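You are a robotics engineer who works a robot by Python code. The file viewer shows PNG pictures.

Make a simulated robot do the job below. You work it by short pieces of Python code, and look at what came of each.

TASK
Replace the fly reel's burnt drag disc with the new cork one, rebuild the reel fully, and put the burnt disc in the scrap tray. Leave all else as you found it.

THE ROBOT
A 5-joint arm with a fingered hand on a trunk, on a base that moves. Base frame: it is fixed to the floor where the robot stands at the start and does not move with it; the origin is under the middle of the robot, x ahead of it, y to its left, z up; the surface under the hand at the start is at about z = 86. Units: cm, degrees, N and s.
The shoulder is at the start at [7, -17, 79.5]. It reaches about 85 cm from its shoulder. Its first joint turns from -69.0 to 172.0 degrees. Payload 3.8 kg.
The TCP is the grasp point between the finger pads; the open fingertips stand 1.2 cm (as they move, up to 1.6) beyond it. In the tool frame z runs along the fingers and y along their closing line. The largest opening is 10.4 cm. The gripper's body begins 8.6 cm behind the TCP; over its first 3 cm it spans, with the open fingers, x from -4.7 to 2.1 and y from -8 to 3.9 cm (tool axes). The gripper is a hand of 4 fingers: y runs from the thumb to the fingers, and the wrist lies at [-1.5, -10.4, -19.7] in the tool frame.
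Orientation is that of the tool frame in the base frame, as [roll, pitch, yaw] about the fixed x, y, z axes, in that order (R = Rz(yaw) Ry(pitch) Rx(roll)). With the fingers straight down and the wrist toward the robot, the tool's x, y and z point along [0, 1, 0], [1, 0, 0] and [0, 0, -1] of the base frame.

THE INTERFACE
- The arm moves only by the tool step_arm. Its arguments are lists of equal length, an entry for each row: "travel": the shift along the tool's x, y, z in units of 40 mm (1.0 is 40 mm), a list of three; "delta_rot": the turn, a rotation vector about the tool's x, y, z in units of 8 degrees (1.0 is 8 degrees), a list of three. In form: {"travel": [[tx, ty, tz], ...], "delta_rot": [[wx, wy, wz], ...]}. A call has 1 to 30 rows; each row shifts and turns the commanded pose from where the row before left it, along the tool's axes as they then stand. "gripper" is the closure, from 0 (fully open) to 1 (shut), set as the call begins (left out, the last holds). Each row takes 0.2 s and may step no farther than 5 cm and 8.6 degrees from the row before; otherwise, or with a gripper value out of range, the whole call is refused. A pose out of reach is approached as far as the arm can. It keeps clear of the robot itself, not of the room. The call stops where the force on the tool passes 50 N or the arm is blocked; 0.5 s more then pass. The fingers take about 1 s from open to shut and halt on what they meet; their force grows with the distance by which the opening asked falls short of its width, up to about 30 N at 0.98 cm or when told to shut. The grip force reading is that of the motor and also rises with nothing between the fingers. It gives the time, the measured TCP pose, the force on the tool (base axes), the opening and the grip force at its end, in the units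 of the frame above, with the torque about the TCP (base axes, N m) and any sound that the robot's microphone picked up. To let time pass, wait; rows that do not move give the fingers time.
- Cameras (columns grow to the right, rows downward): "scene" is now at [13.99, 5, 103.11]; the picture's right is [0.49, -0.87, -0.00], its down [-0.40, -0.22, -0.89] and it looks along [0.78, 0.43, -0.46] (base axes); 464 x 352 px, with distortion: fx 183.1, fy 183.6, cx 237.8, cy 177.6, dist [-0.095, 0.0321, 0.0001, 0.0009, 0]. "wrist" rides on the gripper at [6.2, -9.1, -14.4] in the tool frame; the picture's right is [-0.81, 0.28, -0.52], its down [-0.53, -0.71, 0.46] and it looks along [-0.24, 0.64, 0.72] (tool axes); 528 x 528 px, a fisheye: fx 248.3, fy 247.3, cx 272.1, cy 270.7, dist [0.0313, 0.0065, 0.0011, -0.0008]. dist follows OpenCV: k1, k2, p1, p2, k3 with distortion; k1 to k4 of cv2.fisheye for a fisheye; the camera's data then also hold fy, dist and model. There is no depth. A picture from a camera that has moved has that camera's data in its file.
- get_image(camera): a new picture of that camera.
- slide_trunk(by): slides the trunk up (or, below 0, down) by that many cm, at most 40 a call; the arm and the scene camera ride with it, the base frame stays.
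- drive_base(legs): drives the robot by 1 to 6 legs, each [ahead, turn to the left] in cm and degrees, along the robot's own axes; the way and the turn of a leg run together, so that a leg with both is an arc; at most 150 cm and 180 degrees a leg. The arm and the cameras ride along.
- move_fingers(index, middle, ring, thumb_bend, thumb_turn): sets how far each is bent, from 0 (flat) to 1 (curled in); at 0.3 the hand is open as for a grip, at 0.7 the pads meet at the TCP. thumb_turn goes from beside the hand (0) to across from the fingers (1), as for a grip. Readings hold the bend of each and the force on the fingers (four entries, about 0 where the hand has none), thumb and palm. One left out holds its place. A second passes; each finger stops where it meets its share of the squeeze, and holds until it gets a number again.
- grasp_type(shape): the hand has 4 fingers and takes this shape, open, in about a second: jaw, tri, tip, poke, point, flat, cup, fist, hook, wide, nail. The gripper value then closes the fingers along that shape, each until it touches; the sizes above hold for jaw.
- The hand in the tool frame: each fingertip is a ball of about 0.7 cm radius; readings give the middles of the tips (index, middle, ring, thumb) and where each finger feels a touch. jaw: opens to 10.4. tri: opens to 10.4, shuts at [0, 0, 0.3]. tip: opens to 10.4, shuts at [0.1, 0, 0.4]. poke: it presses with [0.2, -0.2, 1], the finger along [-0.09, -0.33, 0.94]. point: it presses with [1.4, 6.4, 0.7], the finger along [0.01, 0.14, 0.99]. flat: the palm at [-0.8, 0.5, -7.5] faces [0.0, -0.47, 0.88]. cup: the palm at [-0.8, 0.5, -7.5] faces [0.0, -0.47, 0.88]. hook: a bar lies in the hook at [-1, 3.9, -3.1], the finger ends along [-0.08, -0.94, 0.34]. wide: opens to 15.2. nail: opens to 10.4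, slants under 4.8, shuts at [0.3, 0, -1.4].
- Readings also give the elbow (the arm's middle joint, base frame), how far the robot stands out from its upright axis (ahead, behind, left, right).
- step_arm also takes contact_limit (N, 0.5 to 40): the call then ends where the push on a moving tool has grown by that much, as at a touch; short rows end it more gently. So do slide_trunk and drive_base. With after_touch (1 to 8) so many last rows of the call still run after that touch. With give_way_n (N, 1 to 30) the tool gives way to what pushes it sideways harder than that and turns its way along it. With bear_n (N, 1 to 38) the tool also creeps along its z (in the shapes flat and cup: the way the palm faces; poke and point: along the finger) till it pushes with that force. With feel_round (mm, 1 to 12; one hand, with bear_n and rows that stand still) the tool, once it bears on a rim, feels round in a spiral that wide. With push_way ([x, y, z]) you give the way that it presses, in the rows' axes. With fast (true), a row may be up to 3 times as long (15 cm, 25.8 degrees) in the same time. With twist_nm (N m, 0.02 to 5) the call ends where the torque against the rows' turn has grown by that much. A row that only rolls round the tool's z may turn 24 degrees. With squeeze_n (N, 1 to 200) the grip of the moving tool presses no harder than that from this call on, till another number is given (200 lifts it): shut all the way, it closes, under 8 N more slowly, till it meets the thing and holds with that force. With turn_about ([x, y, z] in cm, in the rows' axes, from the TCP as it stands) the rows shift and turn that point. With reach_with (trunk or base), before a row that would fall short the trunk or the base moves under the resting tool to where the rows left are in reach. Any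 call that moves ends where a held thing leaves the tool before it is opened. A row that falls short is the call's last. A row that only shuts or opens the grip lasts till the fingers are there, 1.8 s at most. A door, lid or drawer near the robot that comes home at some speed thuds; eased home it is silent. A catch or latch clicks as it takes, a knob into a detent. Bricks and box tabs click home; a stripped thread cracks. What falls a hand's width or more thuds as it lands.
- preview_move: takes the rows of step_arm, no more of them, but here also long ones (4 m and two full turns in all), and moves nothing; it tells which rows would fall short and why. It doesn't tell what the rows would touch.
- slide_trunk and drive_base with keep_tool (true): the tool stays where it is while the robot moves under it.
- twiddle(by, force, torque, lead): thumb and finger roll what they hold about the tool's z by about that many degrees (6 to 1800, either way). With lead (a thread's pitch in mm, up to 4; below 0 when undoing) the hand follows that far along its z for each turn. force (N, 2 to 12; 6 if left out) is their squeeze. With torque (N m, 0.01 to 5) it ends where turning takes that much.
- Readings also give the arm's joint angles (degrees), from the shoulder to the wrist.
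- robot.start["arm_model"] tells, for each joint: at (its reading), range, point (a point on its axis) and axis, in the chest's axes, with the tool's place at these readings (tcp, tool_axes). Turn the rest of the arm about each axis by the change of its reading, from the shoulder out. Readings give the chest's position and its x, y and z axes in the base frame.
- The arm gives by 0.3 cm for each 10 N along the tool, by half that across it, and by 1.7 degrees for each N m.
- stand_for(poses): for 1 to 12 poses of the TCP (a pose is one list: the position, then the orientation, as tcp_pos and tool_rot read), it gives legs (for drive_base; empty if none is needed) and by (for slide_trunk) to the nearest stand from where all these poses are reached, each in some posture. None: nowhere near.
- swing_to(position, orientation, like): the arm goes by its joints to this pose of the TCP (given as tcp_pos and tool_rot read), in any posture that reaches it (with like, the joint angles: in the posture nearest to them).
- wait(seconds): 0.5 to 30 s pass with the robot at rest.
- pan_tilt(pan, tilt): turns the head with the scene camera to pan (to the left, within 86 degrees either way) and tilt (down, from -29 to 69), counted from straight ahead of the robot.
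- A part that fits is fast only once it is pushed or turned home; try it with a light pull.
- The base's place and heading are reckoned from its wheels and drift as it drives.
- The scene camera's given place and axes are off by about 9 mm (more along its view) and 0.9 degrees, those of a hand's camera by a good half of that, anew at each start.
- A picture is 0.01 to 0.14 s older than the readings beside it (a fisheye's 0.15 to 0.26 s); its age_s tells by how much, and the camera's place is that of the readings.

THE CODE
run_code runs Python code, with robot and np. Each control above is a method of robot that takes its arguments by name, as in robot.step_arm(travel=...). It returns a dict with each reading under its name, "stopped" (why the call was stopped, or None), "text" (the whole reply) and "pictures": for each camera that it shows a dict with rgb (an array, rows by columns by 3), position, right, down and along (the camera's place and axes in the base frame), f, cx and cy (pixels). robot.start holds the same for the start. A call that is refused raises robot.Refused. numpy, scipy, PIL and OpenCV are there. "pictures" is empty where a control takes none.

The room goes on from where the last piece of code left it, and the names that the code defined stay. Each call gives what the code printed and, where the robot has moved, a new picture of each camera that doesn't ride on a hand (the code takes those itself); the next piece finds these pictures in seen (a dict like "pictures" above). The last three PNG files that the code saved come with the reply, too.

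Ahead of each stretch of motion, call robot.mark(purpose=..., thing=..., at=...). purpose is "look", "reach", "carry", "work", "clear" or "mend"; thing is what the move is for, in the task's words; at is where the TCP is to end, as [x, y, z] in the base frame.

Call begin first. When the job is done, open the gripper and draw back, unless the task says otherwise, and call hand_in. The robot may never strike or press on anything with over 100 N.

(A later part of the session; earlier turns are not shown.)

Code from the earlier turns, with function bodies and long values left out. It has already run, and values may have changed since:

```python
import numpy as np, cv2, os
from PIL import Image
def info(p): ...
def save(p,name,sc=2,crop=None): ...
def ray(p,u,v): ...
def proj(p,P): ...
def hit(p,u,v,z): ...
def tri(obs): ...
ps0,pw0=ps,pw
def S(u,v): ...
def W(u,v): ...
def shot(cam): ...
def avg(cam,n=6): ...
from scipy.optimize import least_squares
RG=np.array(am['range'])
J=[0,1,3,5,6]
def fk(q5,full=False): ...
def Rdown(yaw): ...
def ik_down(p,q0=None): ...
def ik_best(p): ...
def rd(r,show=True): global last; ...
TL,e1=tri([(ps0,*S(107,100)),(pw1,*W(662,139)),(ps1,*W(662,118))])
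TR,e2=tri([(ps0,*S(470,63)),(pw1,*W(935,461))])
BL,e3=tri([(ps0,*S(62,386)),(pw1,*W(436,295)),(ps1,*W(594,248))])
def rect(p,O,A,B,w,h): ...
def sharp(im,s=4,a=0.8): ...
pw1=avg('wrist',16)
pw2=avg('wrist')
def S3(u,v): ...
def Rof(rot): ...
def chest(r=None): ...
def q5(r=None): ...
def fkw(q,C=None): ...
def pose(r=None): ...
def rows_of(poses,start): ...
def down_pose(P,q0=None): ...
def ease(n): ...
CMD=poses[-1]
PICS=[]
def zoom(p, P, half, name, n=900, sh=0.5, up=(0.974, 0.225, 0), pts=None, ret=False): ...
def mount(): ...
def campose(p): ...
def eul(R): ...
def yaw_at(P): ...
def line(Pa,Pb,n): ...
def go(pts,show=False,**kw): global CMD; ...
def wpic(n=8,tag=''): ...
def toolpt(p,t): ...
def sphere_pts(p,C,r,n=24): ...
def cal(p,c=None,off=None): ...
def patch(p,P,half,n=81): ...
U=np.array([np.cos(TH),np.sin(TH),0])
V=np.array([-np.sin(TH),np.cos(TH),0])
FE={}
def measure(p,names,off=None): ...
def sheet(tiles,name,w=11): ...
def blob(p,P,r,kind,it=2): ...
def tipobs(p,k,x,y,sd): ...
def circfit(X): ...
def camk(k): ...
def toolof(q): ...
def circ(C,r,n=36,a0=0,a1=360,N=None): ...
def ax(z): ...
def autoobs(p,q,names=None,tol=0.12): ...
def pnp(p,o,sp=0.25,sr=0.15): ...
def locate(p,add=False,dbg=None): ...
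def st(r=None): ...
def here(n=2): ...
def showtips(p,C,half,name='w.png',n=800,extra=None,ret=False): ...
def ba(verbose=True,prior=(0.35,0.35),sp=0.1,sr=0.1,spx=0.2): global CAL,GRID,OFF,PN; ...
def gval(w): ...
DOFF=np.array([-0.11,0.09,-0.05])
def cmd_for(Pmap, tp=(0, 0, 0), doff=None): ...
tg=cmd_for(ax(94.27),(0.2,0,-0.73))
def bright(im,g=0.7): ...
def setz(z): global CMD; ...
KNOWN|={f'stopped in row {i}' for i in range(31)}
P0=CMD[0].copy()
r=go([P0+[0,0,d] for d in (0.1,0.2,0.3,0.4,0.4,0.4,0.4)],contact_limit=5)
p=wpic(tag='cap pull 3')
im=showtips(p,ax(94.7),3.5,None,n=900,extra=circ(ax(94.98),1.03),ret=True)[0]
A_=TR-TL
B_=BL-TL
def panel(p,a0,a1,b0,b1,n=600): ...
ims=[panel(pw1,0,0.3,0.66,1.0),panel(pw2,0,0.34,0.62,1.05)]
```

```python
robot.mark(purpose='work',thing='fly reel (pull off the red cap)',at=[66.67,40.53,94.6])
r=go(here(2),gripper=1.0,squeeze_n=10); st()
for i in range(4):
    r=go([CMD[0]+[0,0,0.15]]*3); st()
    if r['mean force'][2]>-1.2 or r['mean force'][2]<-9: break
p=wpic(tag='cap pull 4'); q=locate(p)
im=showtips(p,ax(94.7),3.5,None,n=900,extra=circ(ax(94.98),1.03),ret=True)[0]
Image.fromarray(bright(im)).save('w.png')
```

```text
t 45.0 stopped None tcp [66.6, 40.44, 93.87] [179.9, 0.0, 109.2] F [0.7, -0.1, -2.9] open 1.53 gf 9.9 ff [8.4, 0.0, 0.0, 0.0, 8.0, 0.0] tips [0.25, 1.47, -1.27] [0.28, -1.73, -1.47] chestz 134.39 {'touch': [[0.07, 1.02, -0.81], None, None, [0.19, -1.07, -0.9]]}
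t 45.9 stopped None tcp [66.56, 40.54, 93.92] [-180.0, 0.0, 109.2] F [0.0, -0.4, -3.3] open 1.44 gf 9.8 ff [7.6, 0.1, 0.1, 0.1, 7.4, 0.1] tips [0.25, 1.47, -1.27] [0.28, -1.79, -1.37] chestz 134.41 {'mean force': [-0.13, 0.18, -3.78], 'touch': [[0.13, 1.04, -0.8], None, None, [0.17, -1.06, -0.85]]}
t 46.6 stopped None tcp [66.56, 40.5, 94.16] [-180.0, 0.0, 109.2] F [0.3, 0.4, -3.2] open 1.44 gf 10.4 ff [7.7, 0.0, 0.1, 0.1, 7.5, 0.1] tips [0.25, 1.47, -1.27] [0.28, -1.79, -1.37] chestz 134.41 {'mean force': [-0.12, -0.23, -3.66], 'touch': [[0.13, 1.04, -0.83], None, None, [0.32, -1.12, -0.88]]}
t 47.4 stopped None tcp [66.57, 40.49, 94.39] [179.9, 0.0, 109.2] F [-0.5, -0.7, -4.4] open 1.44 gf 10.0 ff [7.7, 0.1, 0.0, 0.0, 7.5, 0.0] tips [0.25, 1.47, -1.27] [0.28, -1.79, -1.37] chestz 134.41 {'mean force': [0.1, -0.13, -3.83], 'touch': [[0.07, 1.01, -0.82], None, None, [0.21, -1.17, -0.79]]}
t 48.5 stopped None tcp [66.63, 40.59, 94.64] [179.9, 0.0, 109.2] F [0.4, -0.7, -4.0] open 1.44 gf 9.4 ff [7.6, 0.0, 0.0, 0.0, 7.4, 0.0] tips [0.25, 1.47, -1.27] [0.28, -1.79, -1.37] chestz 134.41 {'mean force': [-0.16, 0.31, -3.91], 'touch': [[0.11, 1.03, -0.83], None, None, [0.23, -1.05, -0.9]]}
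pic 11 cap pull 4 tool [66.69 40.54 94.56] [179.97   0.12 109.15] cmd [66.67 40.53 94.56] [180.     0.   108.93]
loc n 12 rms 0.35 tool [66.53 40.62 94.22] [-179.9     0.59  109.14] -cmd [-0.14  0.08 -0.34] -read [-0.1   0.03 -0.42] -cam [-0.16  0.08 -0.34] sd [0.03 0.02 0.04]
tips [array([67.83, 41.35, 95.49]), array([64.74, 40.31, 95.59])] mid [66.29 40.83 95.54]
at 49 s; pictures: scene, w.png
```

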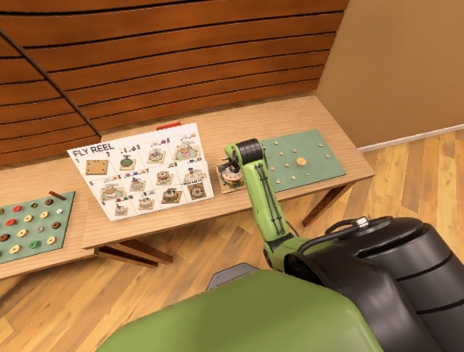

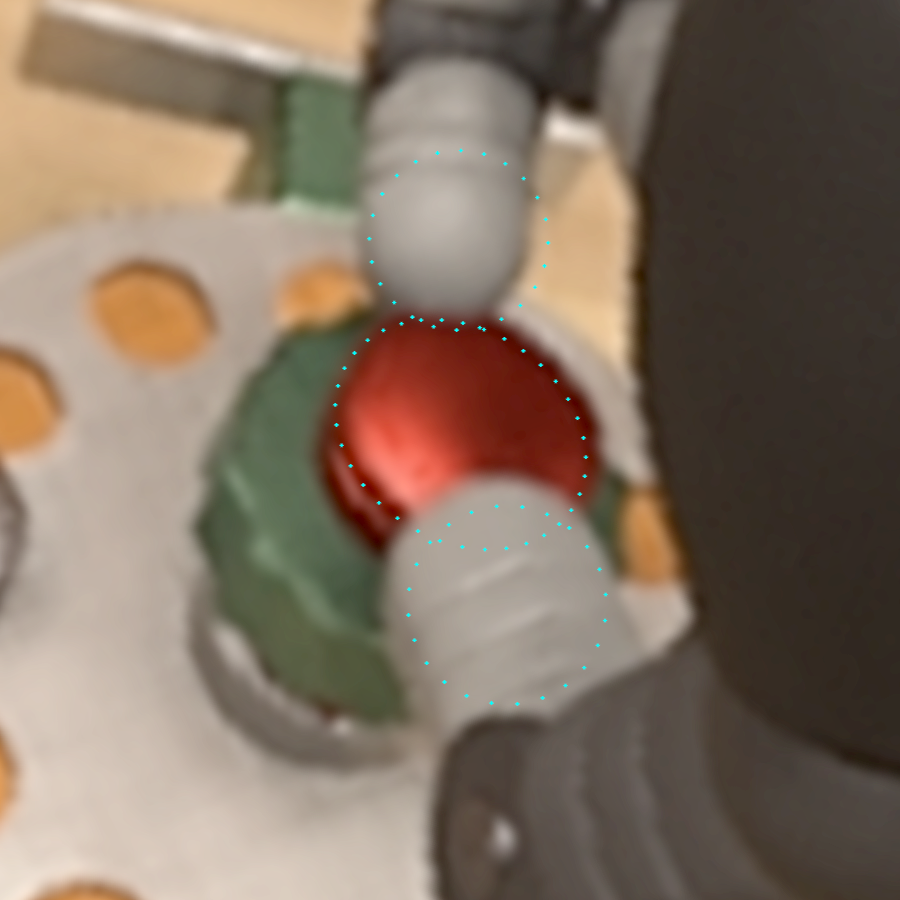

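```python
def loc_with(p,pref):
    o={n:v for n,v in p['o'].items() if n[0] in pref}
    q,rms,x,sd=pnp(p,o); return q,rms
ims=[]
for k in (9,11):
    q,rms=loc_with(PICS[k],'p'); print(rms,toolof(q)[0])
    ims.append(bright(zoom(q,ax(88.5),9,None,750,ret=True)[0]))
Image.fromarray(np.hstack(ims)).save('w.png')
```

```text
0.06626301138515962 [66.59 40.63 93.59]
0.04153225816595376 [66.56 40.52 94.43]
at 49 s; pictures: w.png
```

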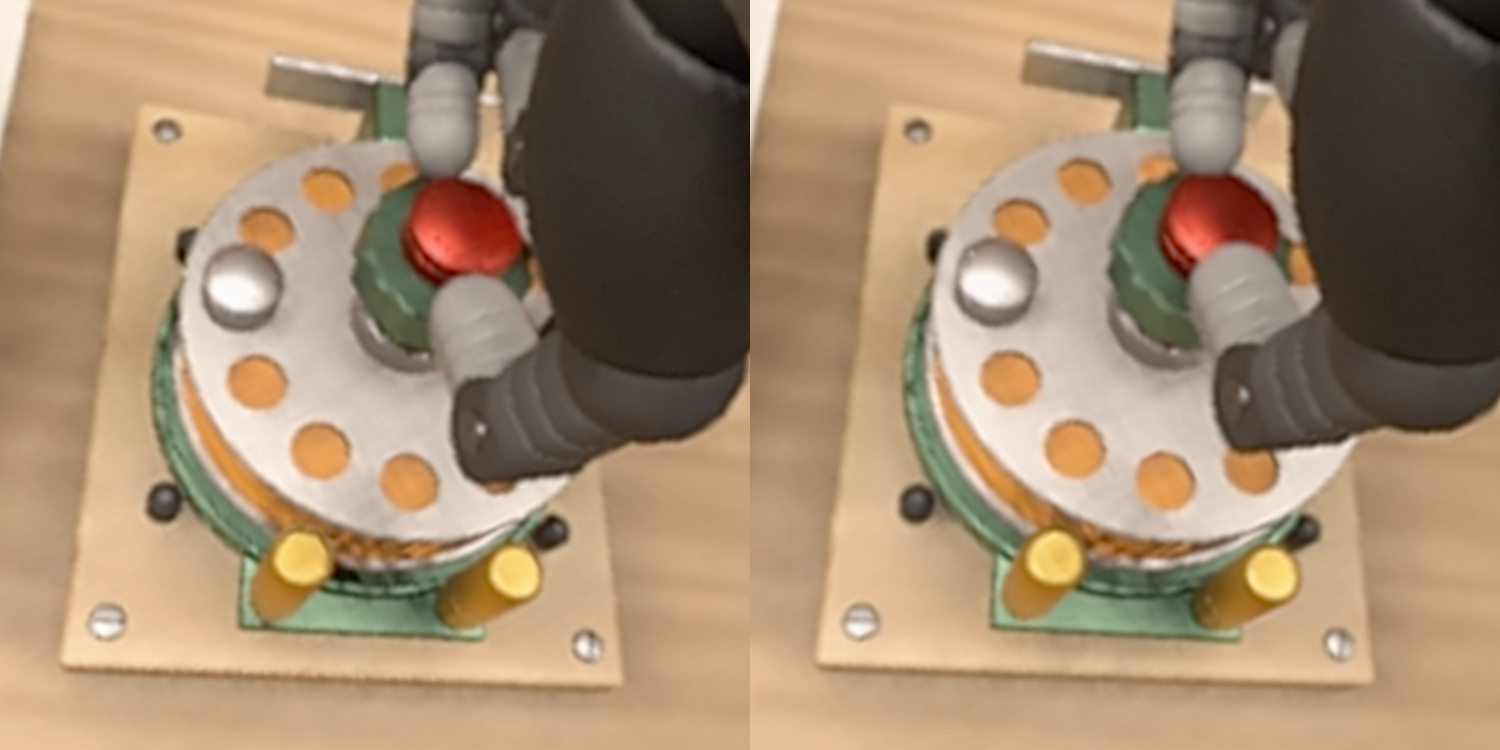

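```python
robot.mark(purpose='mend',thing='fly reel (set it back in its jig)',at=[66.67,40.53,93.65])
P0=CMD[0].copy()
r=go([np.r_[P0[:2],z] for z in (94.35,94.1,93.9,93.75,93.66,93.66,93.66)],squeeze_n=6); st()
p=wpic(tag='reel down'); q=locate(p)
robot.mark(purpose='work',thing='fly reel (unscrew the red cap)',at=[66.67,40.53,93.7])
r=rd(robot.twiddle(by=-180,force=6,lead=-1.0))
p=wpic(tag='twiddled'); q=locate(p)
ims=[bright(zoom(pp['q'],ax(93),5,None,700,pts=circ(ax(94.98),1.03),ret=True)[0]) for pp in PICS[-2:]]
Image.fromarray(np.hstack(ims)).save('w.png')
```

```text
t 50.2 stopped None tcp [66.55, 40.51, 93.95] [179.9, 0.0, 109.2] F [1.6, 0.2, -0.2] open 1.48 gf 5.8 ff [7.0, 0.0, 0.0, 0.0, 5.6, 0.0] tips [0.25, 1.47, -1.27] [0.22, -1.61, -1.51] chestz 134.41 {'mean force': [0.95, 0.06, 0.4], 'touch': [[0.06, 1.04, -0.79], None, None, [0.21, -1.13, -0.85]]}
pic 12 reel down tool [66.67 40.52 94.  ] [179.98   0.04 109.06] cmd [66.67 40.53 93.66] [180.     0.   108.93]
loc n 11 rms 0.16 tool [66.65 40.59 93.92] [-179.81   -0.11  108.96] -cmd [-0.02  0.06  0.26] -read [ 0.1   0.08 -0.03] -cam [-0.02  0.08 -0.09] sd [0.03 0.02 0.03]
time: 52.8
tcp_pos: [66.53, 40.52, 93.95]
tool_rot: [179.9, 0.0, 109.2]
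contact_force: [2.0, -0.2, 0.0]
mean force: [1.71, 0.09, 0.62]
torque: [0.01, -0.02, -0.04]
opening: 1.48
gripper_force: 6.4
shape: nail
bend: [0.73, 1.0, 1.0, 0.5, 1.0]
finger forces: [7.2, 0.0, 0.1, 0.1, 5.5, 0.1]
fingertips: [[0.25, 1.47, -1.27], [-0.9, -0.19, -5.9], [-2.48, -0.38, -6.48], [0.22, -1.61, -1.51]]
touch: [[0.13, 0.9, -0.81], -, -, [0.2, -1.09, -0.91]]
joint angles: [9.6, 0.1, 0.0, 111.6, 0.0, -84.3, 0.2]
elbow: [33.03, 27.27, 101.17]
trunk travel left (down, up): [-79.7, 14.3]
robot x, y, heading: [12.19, 38.02, 19.3]
stands out: [57.6, 27.2, 30.9, 30.9]
chest position: [12.57, 38.18, 134.41]
chest axes: [[0.9441, 0.3296, -0.0002], [-0.3296, 0.9441, 0.0002], [0.0003, -0.0001, 1.0]]
head pan, tilt: [-20.1, 57.9]
fingers rolled: 0.0
strokes: 0
stopped: the wrist has no room to roll
pic 13 twiddled tool [66.64 40.52 93.99] [-179.99    0.03  109.07] cmd [66.67 40.53 93.66] [180.     0.   108.93]
loc n 11 rms 0.16 tool [66.64 40.59 93.9 ] [-179.79   -0.1   108.91] -cmd [-0.03  0.06  0.24] -read [ 0.11  0.07 -0.05] -cam [ 0.    0.07 -0.1 ] sd [0.03 0.02 0.03]
at 53 s; pictures: scene, w.png
```

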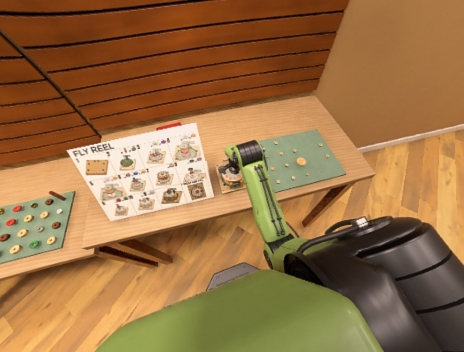

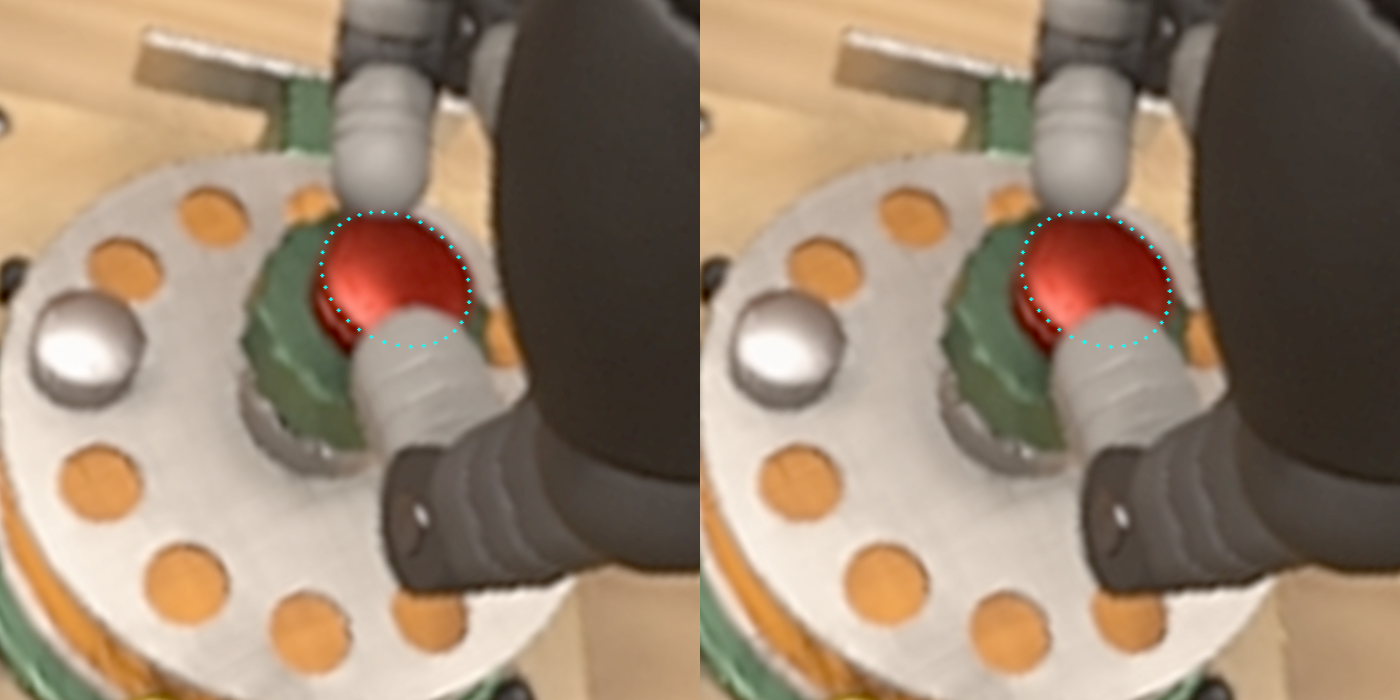

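```python
def lean_pose(Pw,tp,dpsi,pitch=0,q0=None):
    """tool pose (world) with tool point tp at Pw, pinch line (tool y) level and turned by dpsi from the natural yaw"""
    c,Rc=chest(); tp=np.array(tp,float)
    P0=np.array(Pw)-Rdown(yaw_at(np.array(Pw)-[0,0,-tp[2]]))@tp
    qn,e,yaw=down_pose(P0); a=np.radians(yaw-90+dpsi)
    yd=np.array([np.cos(a)*np.cos(np.radians(pitch)),np.sin(a)*np.cos(np.radians(pitch)),np.sin(np.radians(pitch))])
    def f(q):
        P,R=fkw(q); return np.r_[P+R@tp-Pw,20*(R[:,1]-yd)]
    r=least_squares(f,qn if q0 is None else q0,bounds=(RG[J,0],RG[J,1]))
    P,R=fkw(r.x); return (P,R),r.x,np.linalg.norm(r.fun)
def gop(poses,show=False,**kw):
    global CMD
    tr,dr=rows_of(poses,CMD)
    r=rd(robot.step_arm(travel=tr,delta_rot=dr,**kw),show); CMD=poses[-1]; return r
def prev(poses):
    tr,dr=rows_of(poses,CMD); print(robot.preview_move(travel=tr,delta_rot=dr)['text'])
TP=np.array([0.17,-0.05,-0.85]); PW=CMD[0]+CMD[1]@TP
for d in (-30,-20,-10,0,10,20,30):
    (P,R),q,e=lean_pose(PW,TP,d); print(d,P,eul(R),q,round(e,3),'cam',P+R@[6.2,-9.1,-14.4])
prev([lean_pose(PW,TP,d)[0] for d in (3,7,12,17,22,25)])
```

```text
-30 [66.65 40.85 93.66] [-180.    -23.3    78.93] [  3.11   2.32 114.44 -74.78  38.99] 0.0 cam [ 57.72  42.59 109.34]
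-20 [66.62 40.72 93.64] [-180.    -14.25   88.93] [  6.46   1.68 113.02 -80.21  25.51] 0.0 cam [ 57.57  43.36 109.13]
-10 [66.63 40.62 93.65] [-180.     -6.79   98.93] [  8.49   0.98 111.88 -82.84  12.78] 0.0 cam [ 56.95  43.61 108.68]
0 [66.67 40.53 93.66] [-180.     -0.01  108.93] [  9.54   0.21 111.24 -83.77   0.35] 0.0 cam [ 56.05  43.44 108.06]
10 [66.74 40.47 93.69] [-180.      6.66  118.93] [  9.69  -0.63 111.19 -83.36 -12.02] 0.0 cam [ 54.99  42.92 107.27]
20 [66.84 40.42 93.72] [-180.     13.76  128.93] [  8.88  -1.57 111.76 -81.54 -24.62] 0.0 cam [ 53.82  42.06 106.24]
30 [66.96 40.4  93.79] [-180.     22.03  138.93] [  6.86  -2.64 113.01 -77.68 -37.83] 0.0 cam [ 52.58  40.87 104.81]
every row is in reach
fingertips at the last pose, as now bent (base frame): [[67.4, 42.0, 94.9], [66.0, 41.0, 99.7], [66.7, 39.9, 100.7], [65.1, 39.8, 95.1]]
at 53 s; pictures: scene
```

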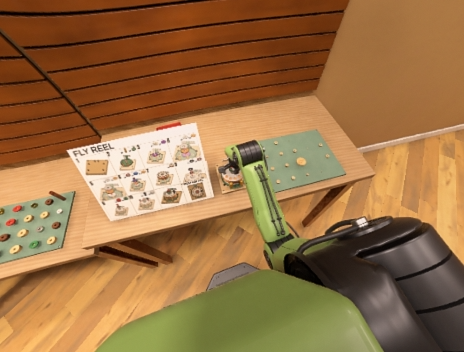

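```python
robot.mark(purpose='work',thing='fly reel (twist the red cap loose)',at=[66.9,40.4,93.9])
def st(r=None):
    r=r or last
    ex={k:v for k,v in r.items() if k not in KNOWN}
    print('t',r['time'],'STOP '+r['stopped'] if r['stopped'] else '','tcp',r['tcp_pos'],r['tool_rot'],'F',r['contact_force'],'T',r['torque'],'open',r['opening'],'gf',r['gripper_force'],'ff',[r['finger forces'][i] for i in (0,1,2,4)],'tips',r['fingertips'][0],r['fingertips'][3],'cz',r['chest position'][2],ex)
PW=PW+[0.02,0,0.12]
r=gop([lean_pose(PW,TP,d)[0] for d in (0,2,5,8,12,12,12)],squeeze_n=10); st()
p=wpic(tag='tw12'); q=locate(p)
r=gop([lean_pose(PW,TP,d)[0] for d in (15,19,23,26,26,26)]); st()
p=wpic(tag='tw26'); q=locate(p)
ims=[bright(zoom(pp['q'],ax(93),6,None,700,pts=circ(ax(94.98),1.03),ret=True)[0]) for pp in PICS[-2:]]
Image.fromarray(np.hstack(ims)).save('w.png')
```

```text
t 54.3  tcp [66.83, 40.35, 93.81] [179.9, 8.0, 120.9] F [-0.8, -1.8, -2.2] T [0.0, 0.03, 0.02] open 1.48 gf 10.1 ff [8.1, 0.1, 0.0, 8.7] tips [0.25, 1.47, -1.27] [0.44, -1.66, -1.5] cz 134.41 {'mean force': [-0.83, -1.15, -1.95], 'touch': [[0.08, 0.95, -0.83], None, None, [0.47, -1.11, -0.91]]}
pic 14 tw12 tool [66.83 40.44 93.96] [179.83   8.01 120.94] cmd [66.78 40.46 93.81] [-180.      8.02  120.91]
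loc n 13 rms 0.17 tool [66.79 40.46 93.94] [-179.84    7.68  120.35] -cmd [0.02 0.   0.13] -read [-0.04  0.11  0.13] -cam [-0.04  0.02 -0.02] sd [0.02 0.02 0.03]
t 55.6  tcp [66.89, 40.38, 93.97] [179.9, 18.3, 134.7] F [1.0, -0.7, 0.2] T [0.0, 0.02, -0.06] open 1.43 gf 10.7 ff [9.4, 0.1, 0.0, 9.1] tips [0.25, 1.47, -1.27] [0.38, -1.63, -1.53] cz 134.41 {'mean force': [0.68, -0.99, -0.33], 'touch': [[-0.03, 0.98, -0.84], None, None, [0.46, -1.17, -0.83]]}
pic 15 tw26 tool [66.86 40.47 94.13] [179.81  18.47 134.72] cmd [66.93 40.41 93.88] [-180.     18.49  134.94]
loc n 11 rms 0.13 tool [66.96 40.44 94.07] [179.97  18.39 134.62] -cmd [0.03 0.03 0.2 ] -read [0.07 0.06 0.1 ] -cam [ 0.1  -0.03 -0.06] sd [0.02 0.02 0.04]
at 56 s; pictures: scene, w.png
```

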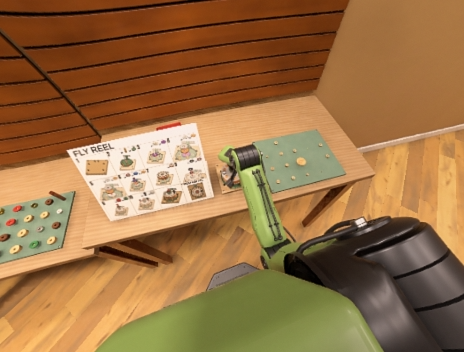

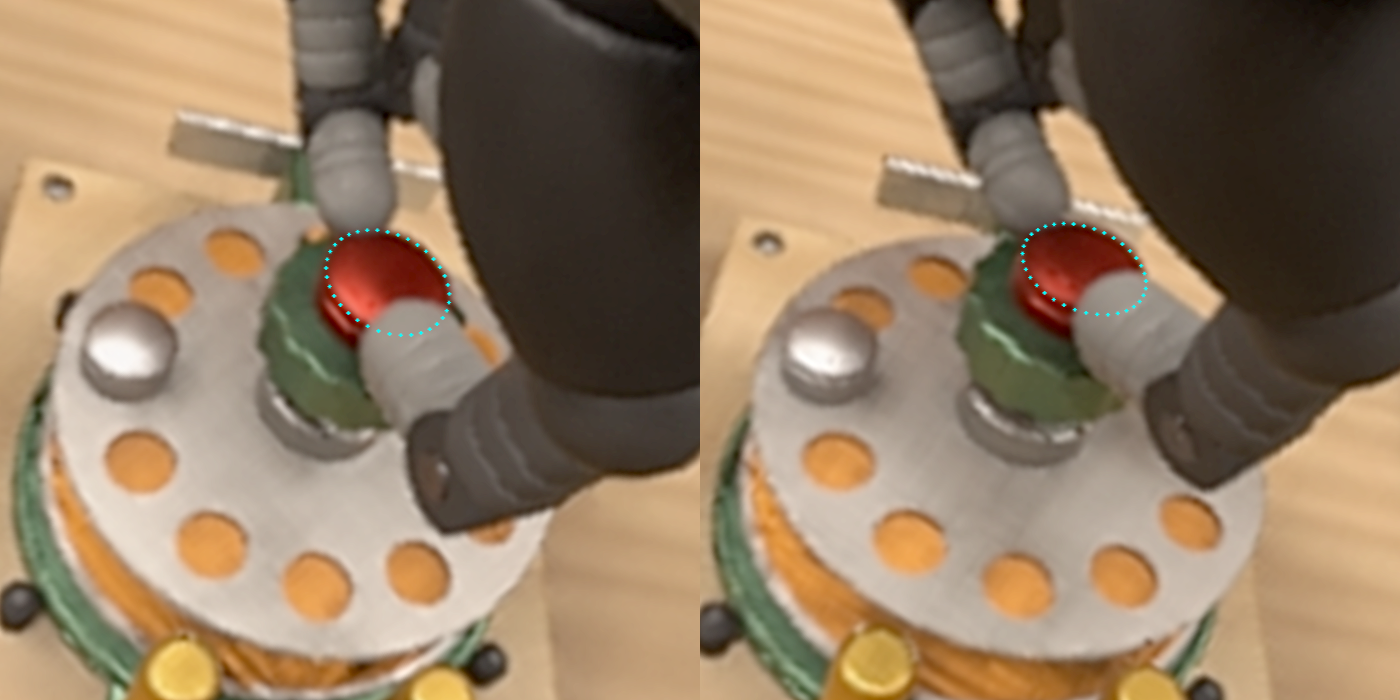

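```python
ds=(24,21,17,13,9,5,2,0,0,0); zs=(0.06,0.11,0.15,0.19,0.22,0.25,0.28,0.3,0.3,0.3)
r=gop([lean_pose(PW+[-0.02,-0.0,z],TP,d)[0] for d,z in zip(ds,zs)]); st(); PW=PW+[-0.02,0,0.3]
p=wpic(tag='tw back'); q=locate(p)
ims=[]
for k in (9,13,len(PICS)-1):
    q,rms=loc_with(PICS[k],'p'); print(rms,toolof(q)[0])
    hs=[n for n in PICS[k]['o'] if n[0]=='h']
    print({n:np.round(hit(q,*PICS[k]['o'][n],91.18)-FE[n][0],2)[:2].tolist() for n in hs})
    ims.append(bright(zoom(q,ax(93.5),3,None,500,ret=True)[0]))
Image.fromarray(np.hstack(ims)).save('w.png')
```

```text
t 57.7  tcp [66.51, 40.48, 94.05] [180.0, 0.1, 109.0] F [1.7, 1.3, -3.6] T [0.02, 0.01, 0.03] open 1.42 gf 9.9 ff [9.3, 0.0, 0.1, 8.0] tips [0.25, 1.47, -1.27] [0.0, -1.73, -1.38] cz 134.41 {'mean force': [1.19, 1.73, -2.52], 'touch': [[-0.08, 1.06, -0.75], None, None, [0.2, -1.16, -0.81]]}
pic 16 tw back tool [66.59 40.52 94.09] [179.97  -0.06 108.87] cmd [66.67 40.53 94.08] [180.    -0.02 108.94]
loc n 12 rms 0.28 tool [66.6  40.53 94.08] [-179.87   -0.08  108.9 ] -cmd [-0.07 -0.    0.  ] -read [0.09 0.05 0.03] -cam [ 0.01  0.01 -0.01] sd [0.03 0.02 0.03]
0.06626301138515962 [66.57 40.62 93.56]
{'h1': [0.0, -0.0], 'h4': [-0.01, 0.0], 'h5': [-0.02, -0.01], 'h6': [-0.02, -0.02]}
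0.09486650661522246 [66.56 40.54 93.84]
{'h1': [-0.09, -0.06], 'h4': [-0.09, -0.04], 'h5': [-0.1, -0.04], 'h6': [-0.12, -0.04]}
0.06419503892891465 [66.56 40.52 94.11]
{'h1': [0.07, -0.07], 'h4': [0.01, -0.0], 'h5': [-0.04, -0.01], 'h6': [-0.08, -0.0]}
at 58 s; pictures: scene, w.png
```

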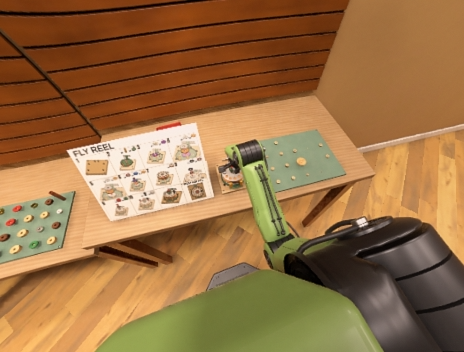

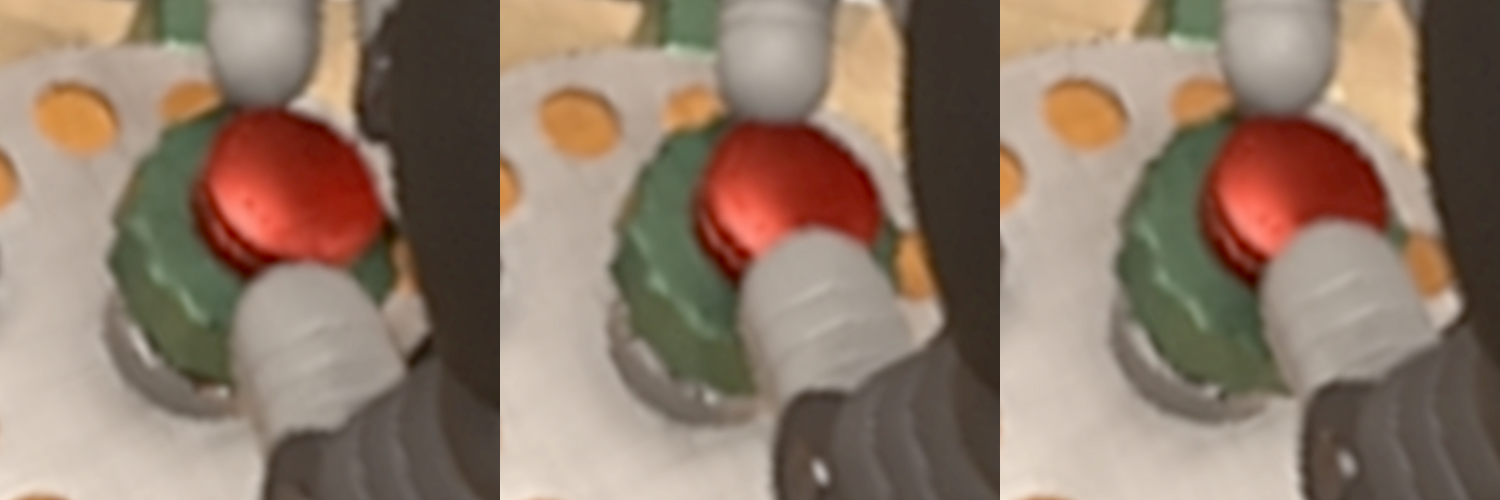

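```python
def ortho(q,C,half,n=500,sh=1.0):
    g=np.linspace(-half,half,n); X,Y=np.meshgrid(g,g)
    Q=np.array(C,float)-X[...,None]*V-Y[...,None]*U
    uv=proj(q,Q).astype(np.float32); im=cv2.remap(q['rgb'],uv[...,0],uv[...,1],cv2.INTER_LANCZOS4)
    D=np.linalg.norm(np.array(C)-q['position'])
    return sharp(im,n/(2*half)/(q['f']/D),sh) if sh else im
ims=[];ims2=[]
for k in (9,13,14,15,16):
    q,rms=loc_with(PICS[k],'p')
    ims.append(bright(ortho(q,ax(95.15),1.6,300,2.0)))
    ims2.append(bright(ortho(q,ax(94.2),2.2,300,1.0)))
Image.fromarray(np.vstack([np.hstack(ims),np.hstack(ims2)])).save('w.png')
ims=[]
for k in (9,13,14,15,16):
    q,rms=loc_with(PICS[k],'p'); ims.append(bright(ortho(q,ax(87.6),8.5,500,0.5)))
ims.append(ims[0]*0)
Image.fromarray(np.vstack([np.hstack(ims[:3]),np.hstack(ims[3:])])).save('s.png')
```

```text
at 58 s; pictures: w.png, s.png
```

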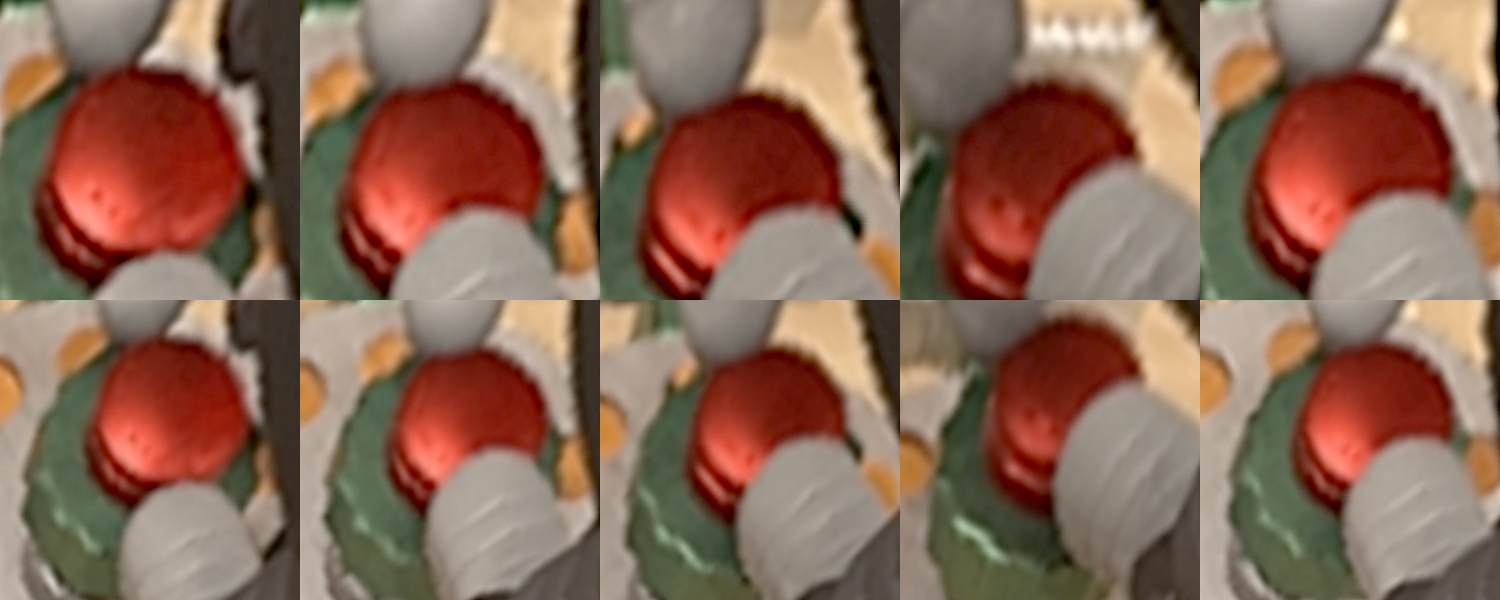

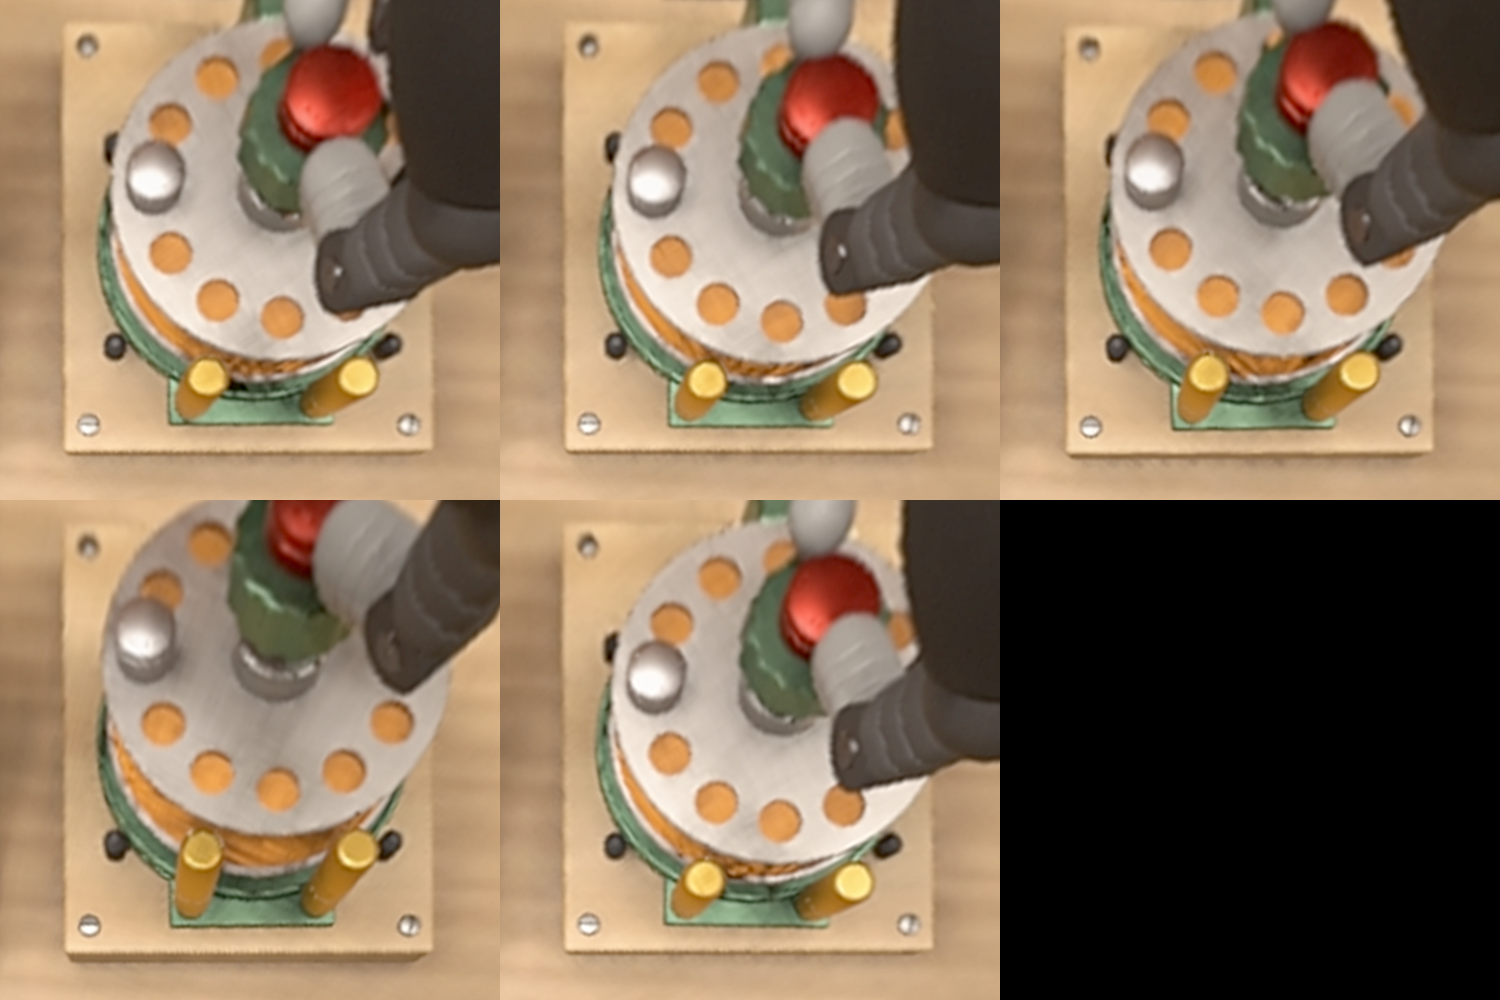

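```python
p=wpic(40,'tw back b'); q=locate(p)
ims=[];ims2=[]
for k in (8,9,10,11,12,13,14,15,16,17):
    q,rms=loc_with(PICS[k],'p')
    im=ortho(q,ax(95.1),1.4,300,0); g=im[...,0].astype(np.float32)+im[...,1]
    hp=cv2.GaussianBlur(g,(0,0),2)/cv2.GaussianBlur(g,(0,0),14)
    h=np.clip(128+(hp-1)*900,0,255).astype(np.uint8)
    t=np.dstack([h]*3).copy(); cv2.putText(t,str(k),(5,20),0,0.7,(255,0,0),2); ims.append(t); ims2.append(bright(im))
Image.fromarray(np.vstack([np.hstack(ims[:5]),np.hstack(ims2[:5]),np.hstack(ims[5:]),np.hstack(ims2[5:])])).save('w.png')
```

```text
pic 17 tw back b tool [66.59 40.52 94.09] [179.97  -0.05 108.87] cmd [66.67 40.53 94.08] [180.    -0.02 108.94]
loc n 12 rms 0.29 tool [66.59 40.53 94.08] [-179.86   -0.08  108.91] -cmd [-0.08 -0.01 -0.  ] -read [0.08 0.05 0.03] -cam [ 0.01  0.01 -0.01] sd [0.03 0.02 0.03]
at 58 s; pictures: w.png
```

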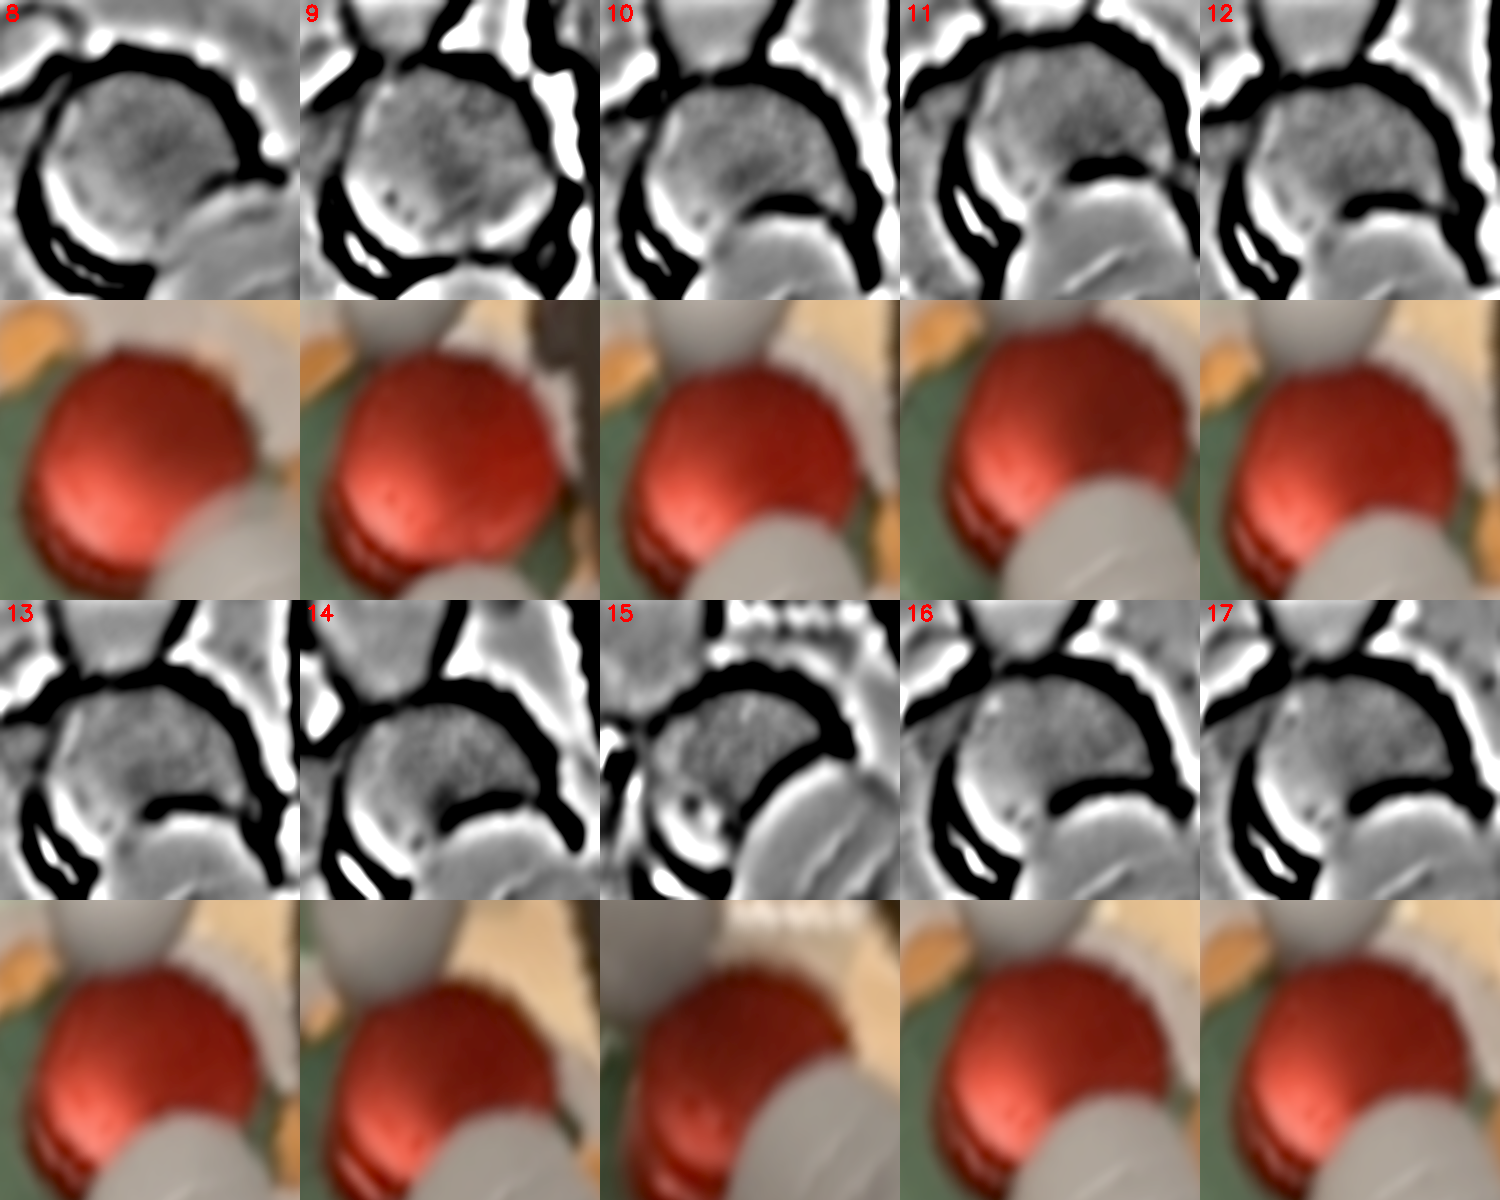

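```python
CR=ax(0)-3.6*V
def ringpts(C,r,z): return circ(np.r_[C[:2],z],r,24)
ims=[]
for pp in (PICS[0],pw0,pw2,PICS[15]):
    ims.append(bright(zoom(pp['q'],np.r_[CR[:2],93.5],3,None,600,pts=np.vstack([ringpts(CR,0.8,94.6),ringpts(CR,0.5,91.2)]),ret=True,up=(0,0,1))[0]))
Image.fromarray(np.vstack([np.hstack(ims[:2]),np.hstack(ims[2:])])).save('w.png')
p=PICS[-1]; print(p['R'].T@(np.r_[CR[:2],94.6]-p['P']),p['R'].T@(ax(94.2)-p['P']),last['fingertips'],last['bend'])
```

```text
[-3.28 -0.39 -0.52] [ 0.3  -0.   -0.12] [[0.25, 1.47, -1.27], [-0.9, -0.19, -5.9], [-2.48, -0.38, -6.48], [0.0, -1.73, -1.38]] [0.73, 1.0, 1.0, 0.5, 1.0]
at 58 s; pictures: w.png
```

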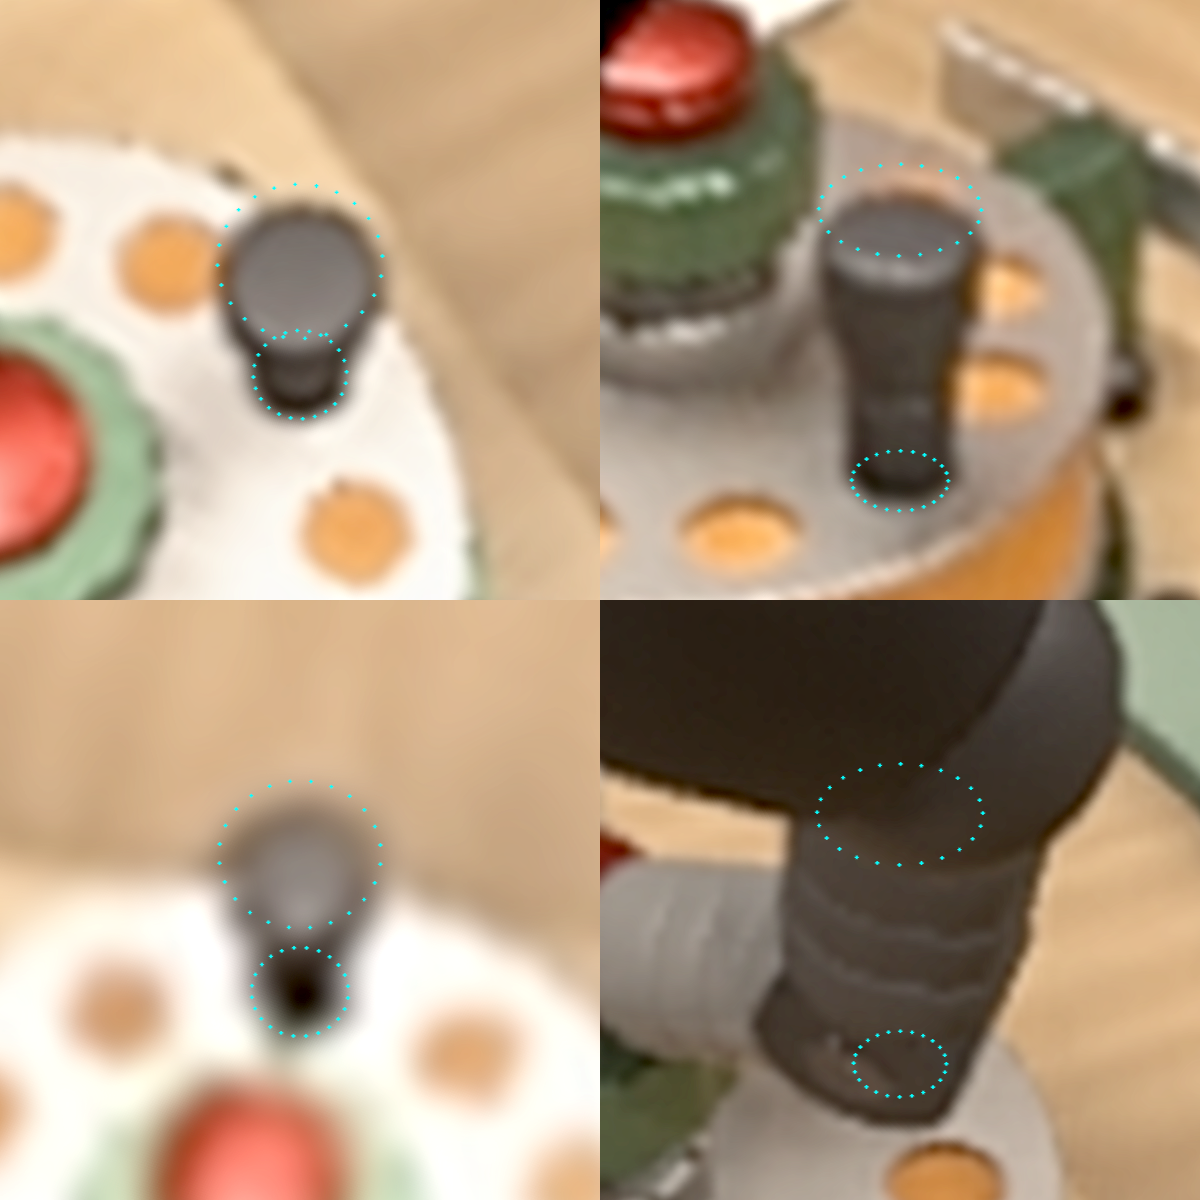

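```python
robot.mark(purpose='mend',thing='fly reel (seat the pinch deeper on the red cap)',at=[66.65,40.5,93.62])
P0=CMD[0].copy()
r=go([P0+[0.01,0.01,-0.15],P0+[0.02,0.02,-0.28]]); st()
r=go([CMD[0],np.r_[CMD[0][:2],93.7],np.r_[CMD[0][:2],93.6],np.r_[CMD[0][:2],93.6],np.r_[CMD[0][:2],93.6]],gripper=0.77); st()
p=wpic(tag='regrip'); q=locate(p)
q,rms=loc_with(p,'p'); print(toolof(q)[0],{n:np.round(hit(q,*p['o'][n],91.18)-FE[n][0],2)[:2].tolist() for n in p['o'] if n[0]=='h'})
im=showtips(p,ax(94.7),3.5,None,n=700,extra=circ(ax(94.98),1.03),ret=True)[0]
Image.fromarray(bright(im)).save('w.png')
```

```text
t 58.4  tcp [66.61, 40.57, 93.97] [179.9, 0.0, 109.1] F [-1.4, 0.4, 0.5] T [-0.02, -0.03, 0.03] open 1.46 gf 10.2 ff [10.2, 0.1, 0.0, 10.9] tips [0.25, 1.47, -1.27] [0.25, -1.71, -1.39] cz 134.4 {'touch': [[0.1, 1.04, -0.74], None, None, [0.33, -1.21, -0.71]]}
t 61.0  tcp [66.57, 40.73, 93.68] [180.0, -0.1, 109.1] F [-0.8, 1.0, 0.4] T [-0.05, 0.02, -0.02] open 2.39 gf 0.1 ff [0.0, 0.0, 0.1, 0.0] tips [0.26, 1.93, -1.33] [0.13, -1.99, -1.55] cz 134.4 {'mean force': [-0.34, -0.15, 0.34]}
pic 18 regrip tool [66.55 40.52 93.66] [179.98  -0.13 108.95] cmd [66.69 40.55 93.6 ] [180.     0.   108.97]
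loc n 10 rms 0.19 tool [66.65 40.56 93.67] [-179.75   -0.33  108.93] -cmd [-0.04  0.01  0.07] -read [ 0.08 -0.17 -0.01] -cam [0.09 0.04 0.01] sd [0.03 0.02 0.04]
[66.58 40.57 93.65] {'h1': [-0.06, -0.03], 'h4': [-0.06, 0.02], 'h5': [-0.08, 0.01], 'h6': [-0.09, 0.01]}
tips [array([68.39, 41.43, 94.99]), array([64.73, 40.04, 95.23])] mid [66.56 40.73 95.11]
at 61 s; pictures: scene, w.png
```

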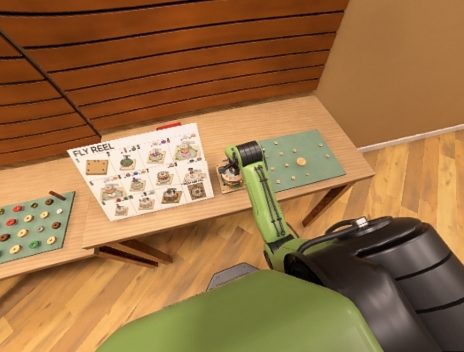

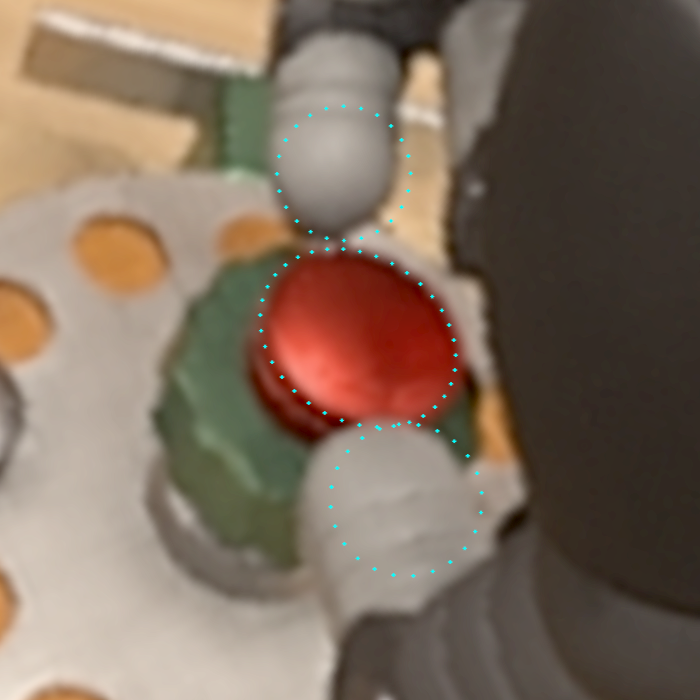

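```python
tg=CMD[0]+[-0.07,-0.0,-0.08]
r=go([tg,tg,tg],gripper=1.0,squeeze_n=10); st(); print(r['bend'])
robot.mark(purpose='work',thing='fly reel (hold it down by the crank while pulling the red cap)',at=tg.tolist())
r=rd(robot.move_fingers(ring=0.84),False); st(); print(r['bend'],r['fingertips'])
```

```text
t 62.1  tcp [66.58, 40.6, 93.44] [180.0, -0.1, 109.1] F [2.0, -1.9, 1.1] T [0.04, -0.01, -0.03] open 1.73 gf 9.8 ff [9.0, 0.0, 0.1, 6.7] tips [0.26, 1.65, -1.37] [0.22, -1.76, -1.56] cz 134.36 {'mean force': [1.7, -0.39, 1.13], 'touch': [[0.11, 1.06, -0.86], None, None, [0.3, -1.12, -1.23]]}
[0.73, 0.95, 0.98, 0.5, 1.0]
t 63.0  tcp [66.62, 40.55, 93.65] [179.9, -0.1, 109.1] F [2.7, -2.3, 1.3] T [0.06, -0.01, 0.01] open 1.68 gf 10.1 ff [10.7, 0.0, 0.0, 8.5] tips [0.33, 1.51, -1.28] [0.34, -1.56, -1.44] cz 134.36 {'mean force': [2.68, -0.9, 2.02], 'touch': [[0.14, 1.01, -0.91], None, None, [0.35, -1.07, -1.08]]}
[0.73, 0.97, 0.94, 0.5, 1.0] [[0.33, 1.51, -1.28], [-0.78, -0.37, -5.39], [-2.52, -0.69, -5.36], [0.34, -1.56, -1.44]]
at 63 s; pictures: scene
```

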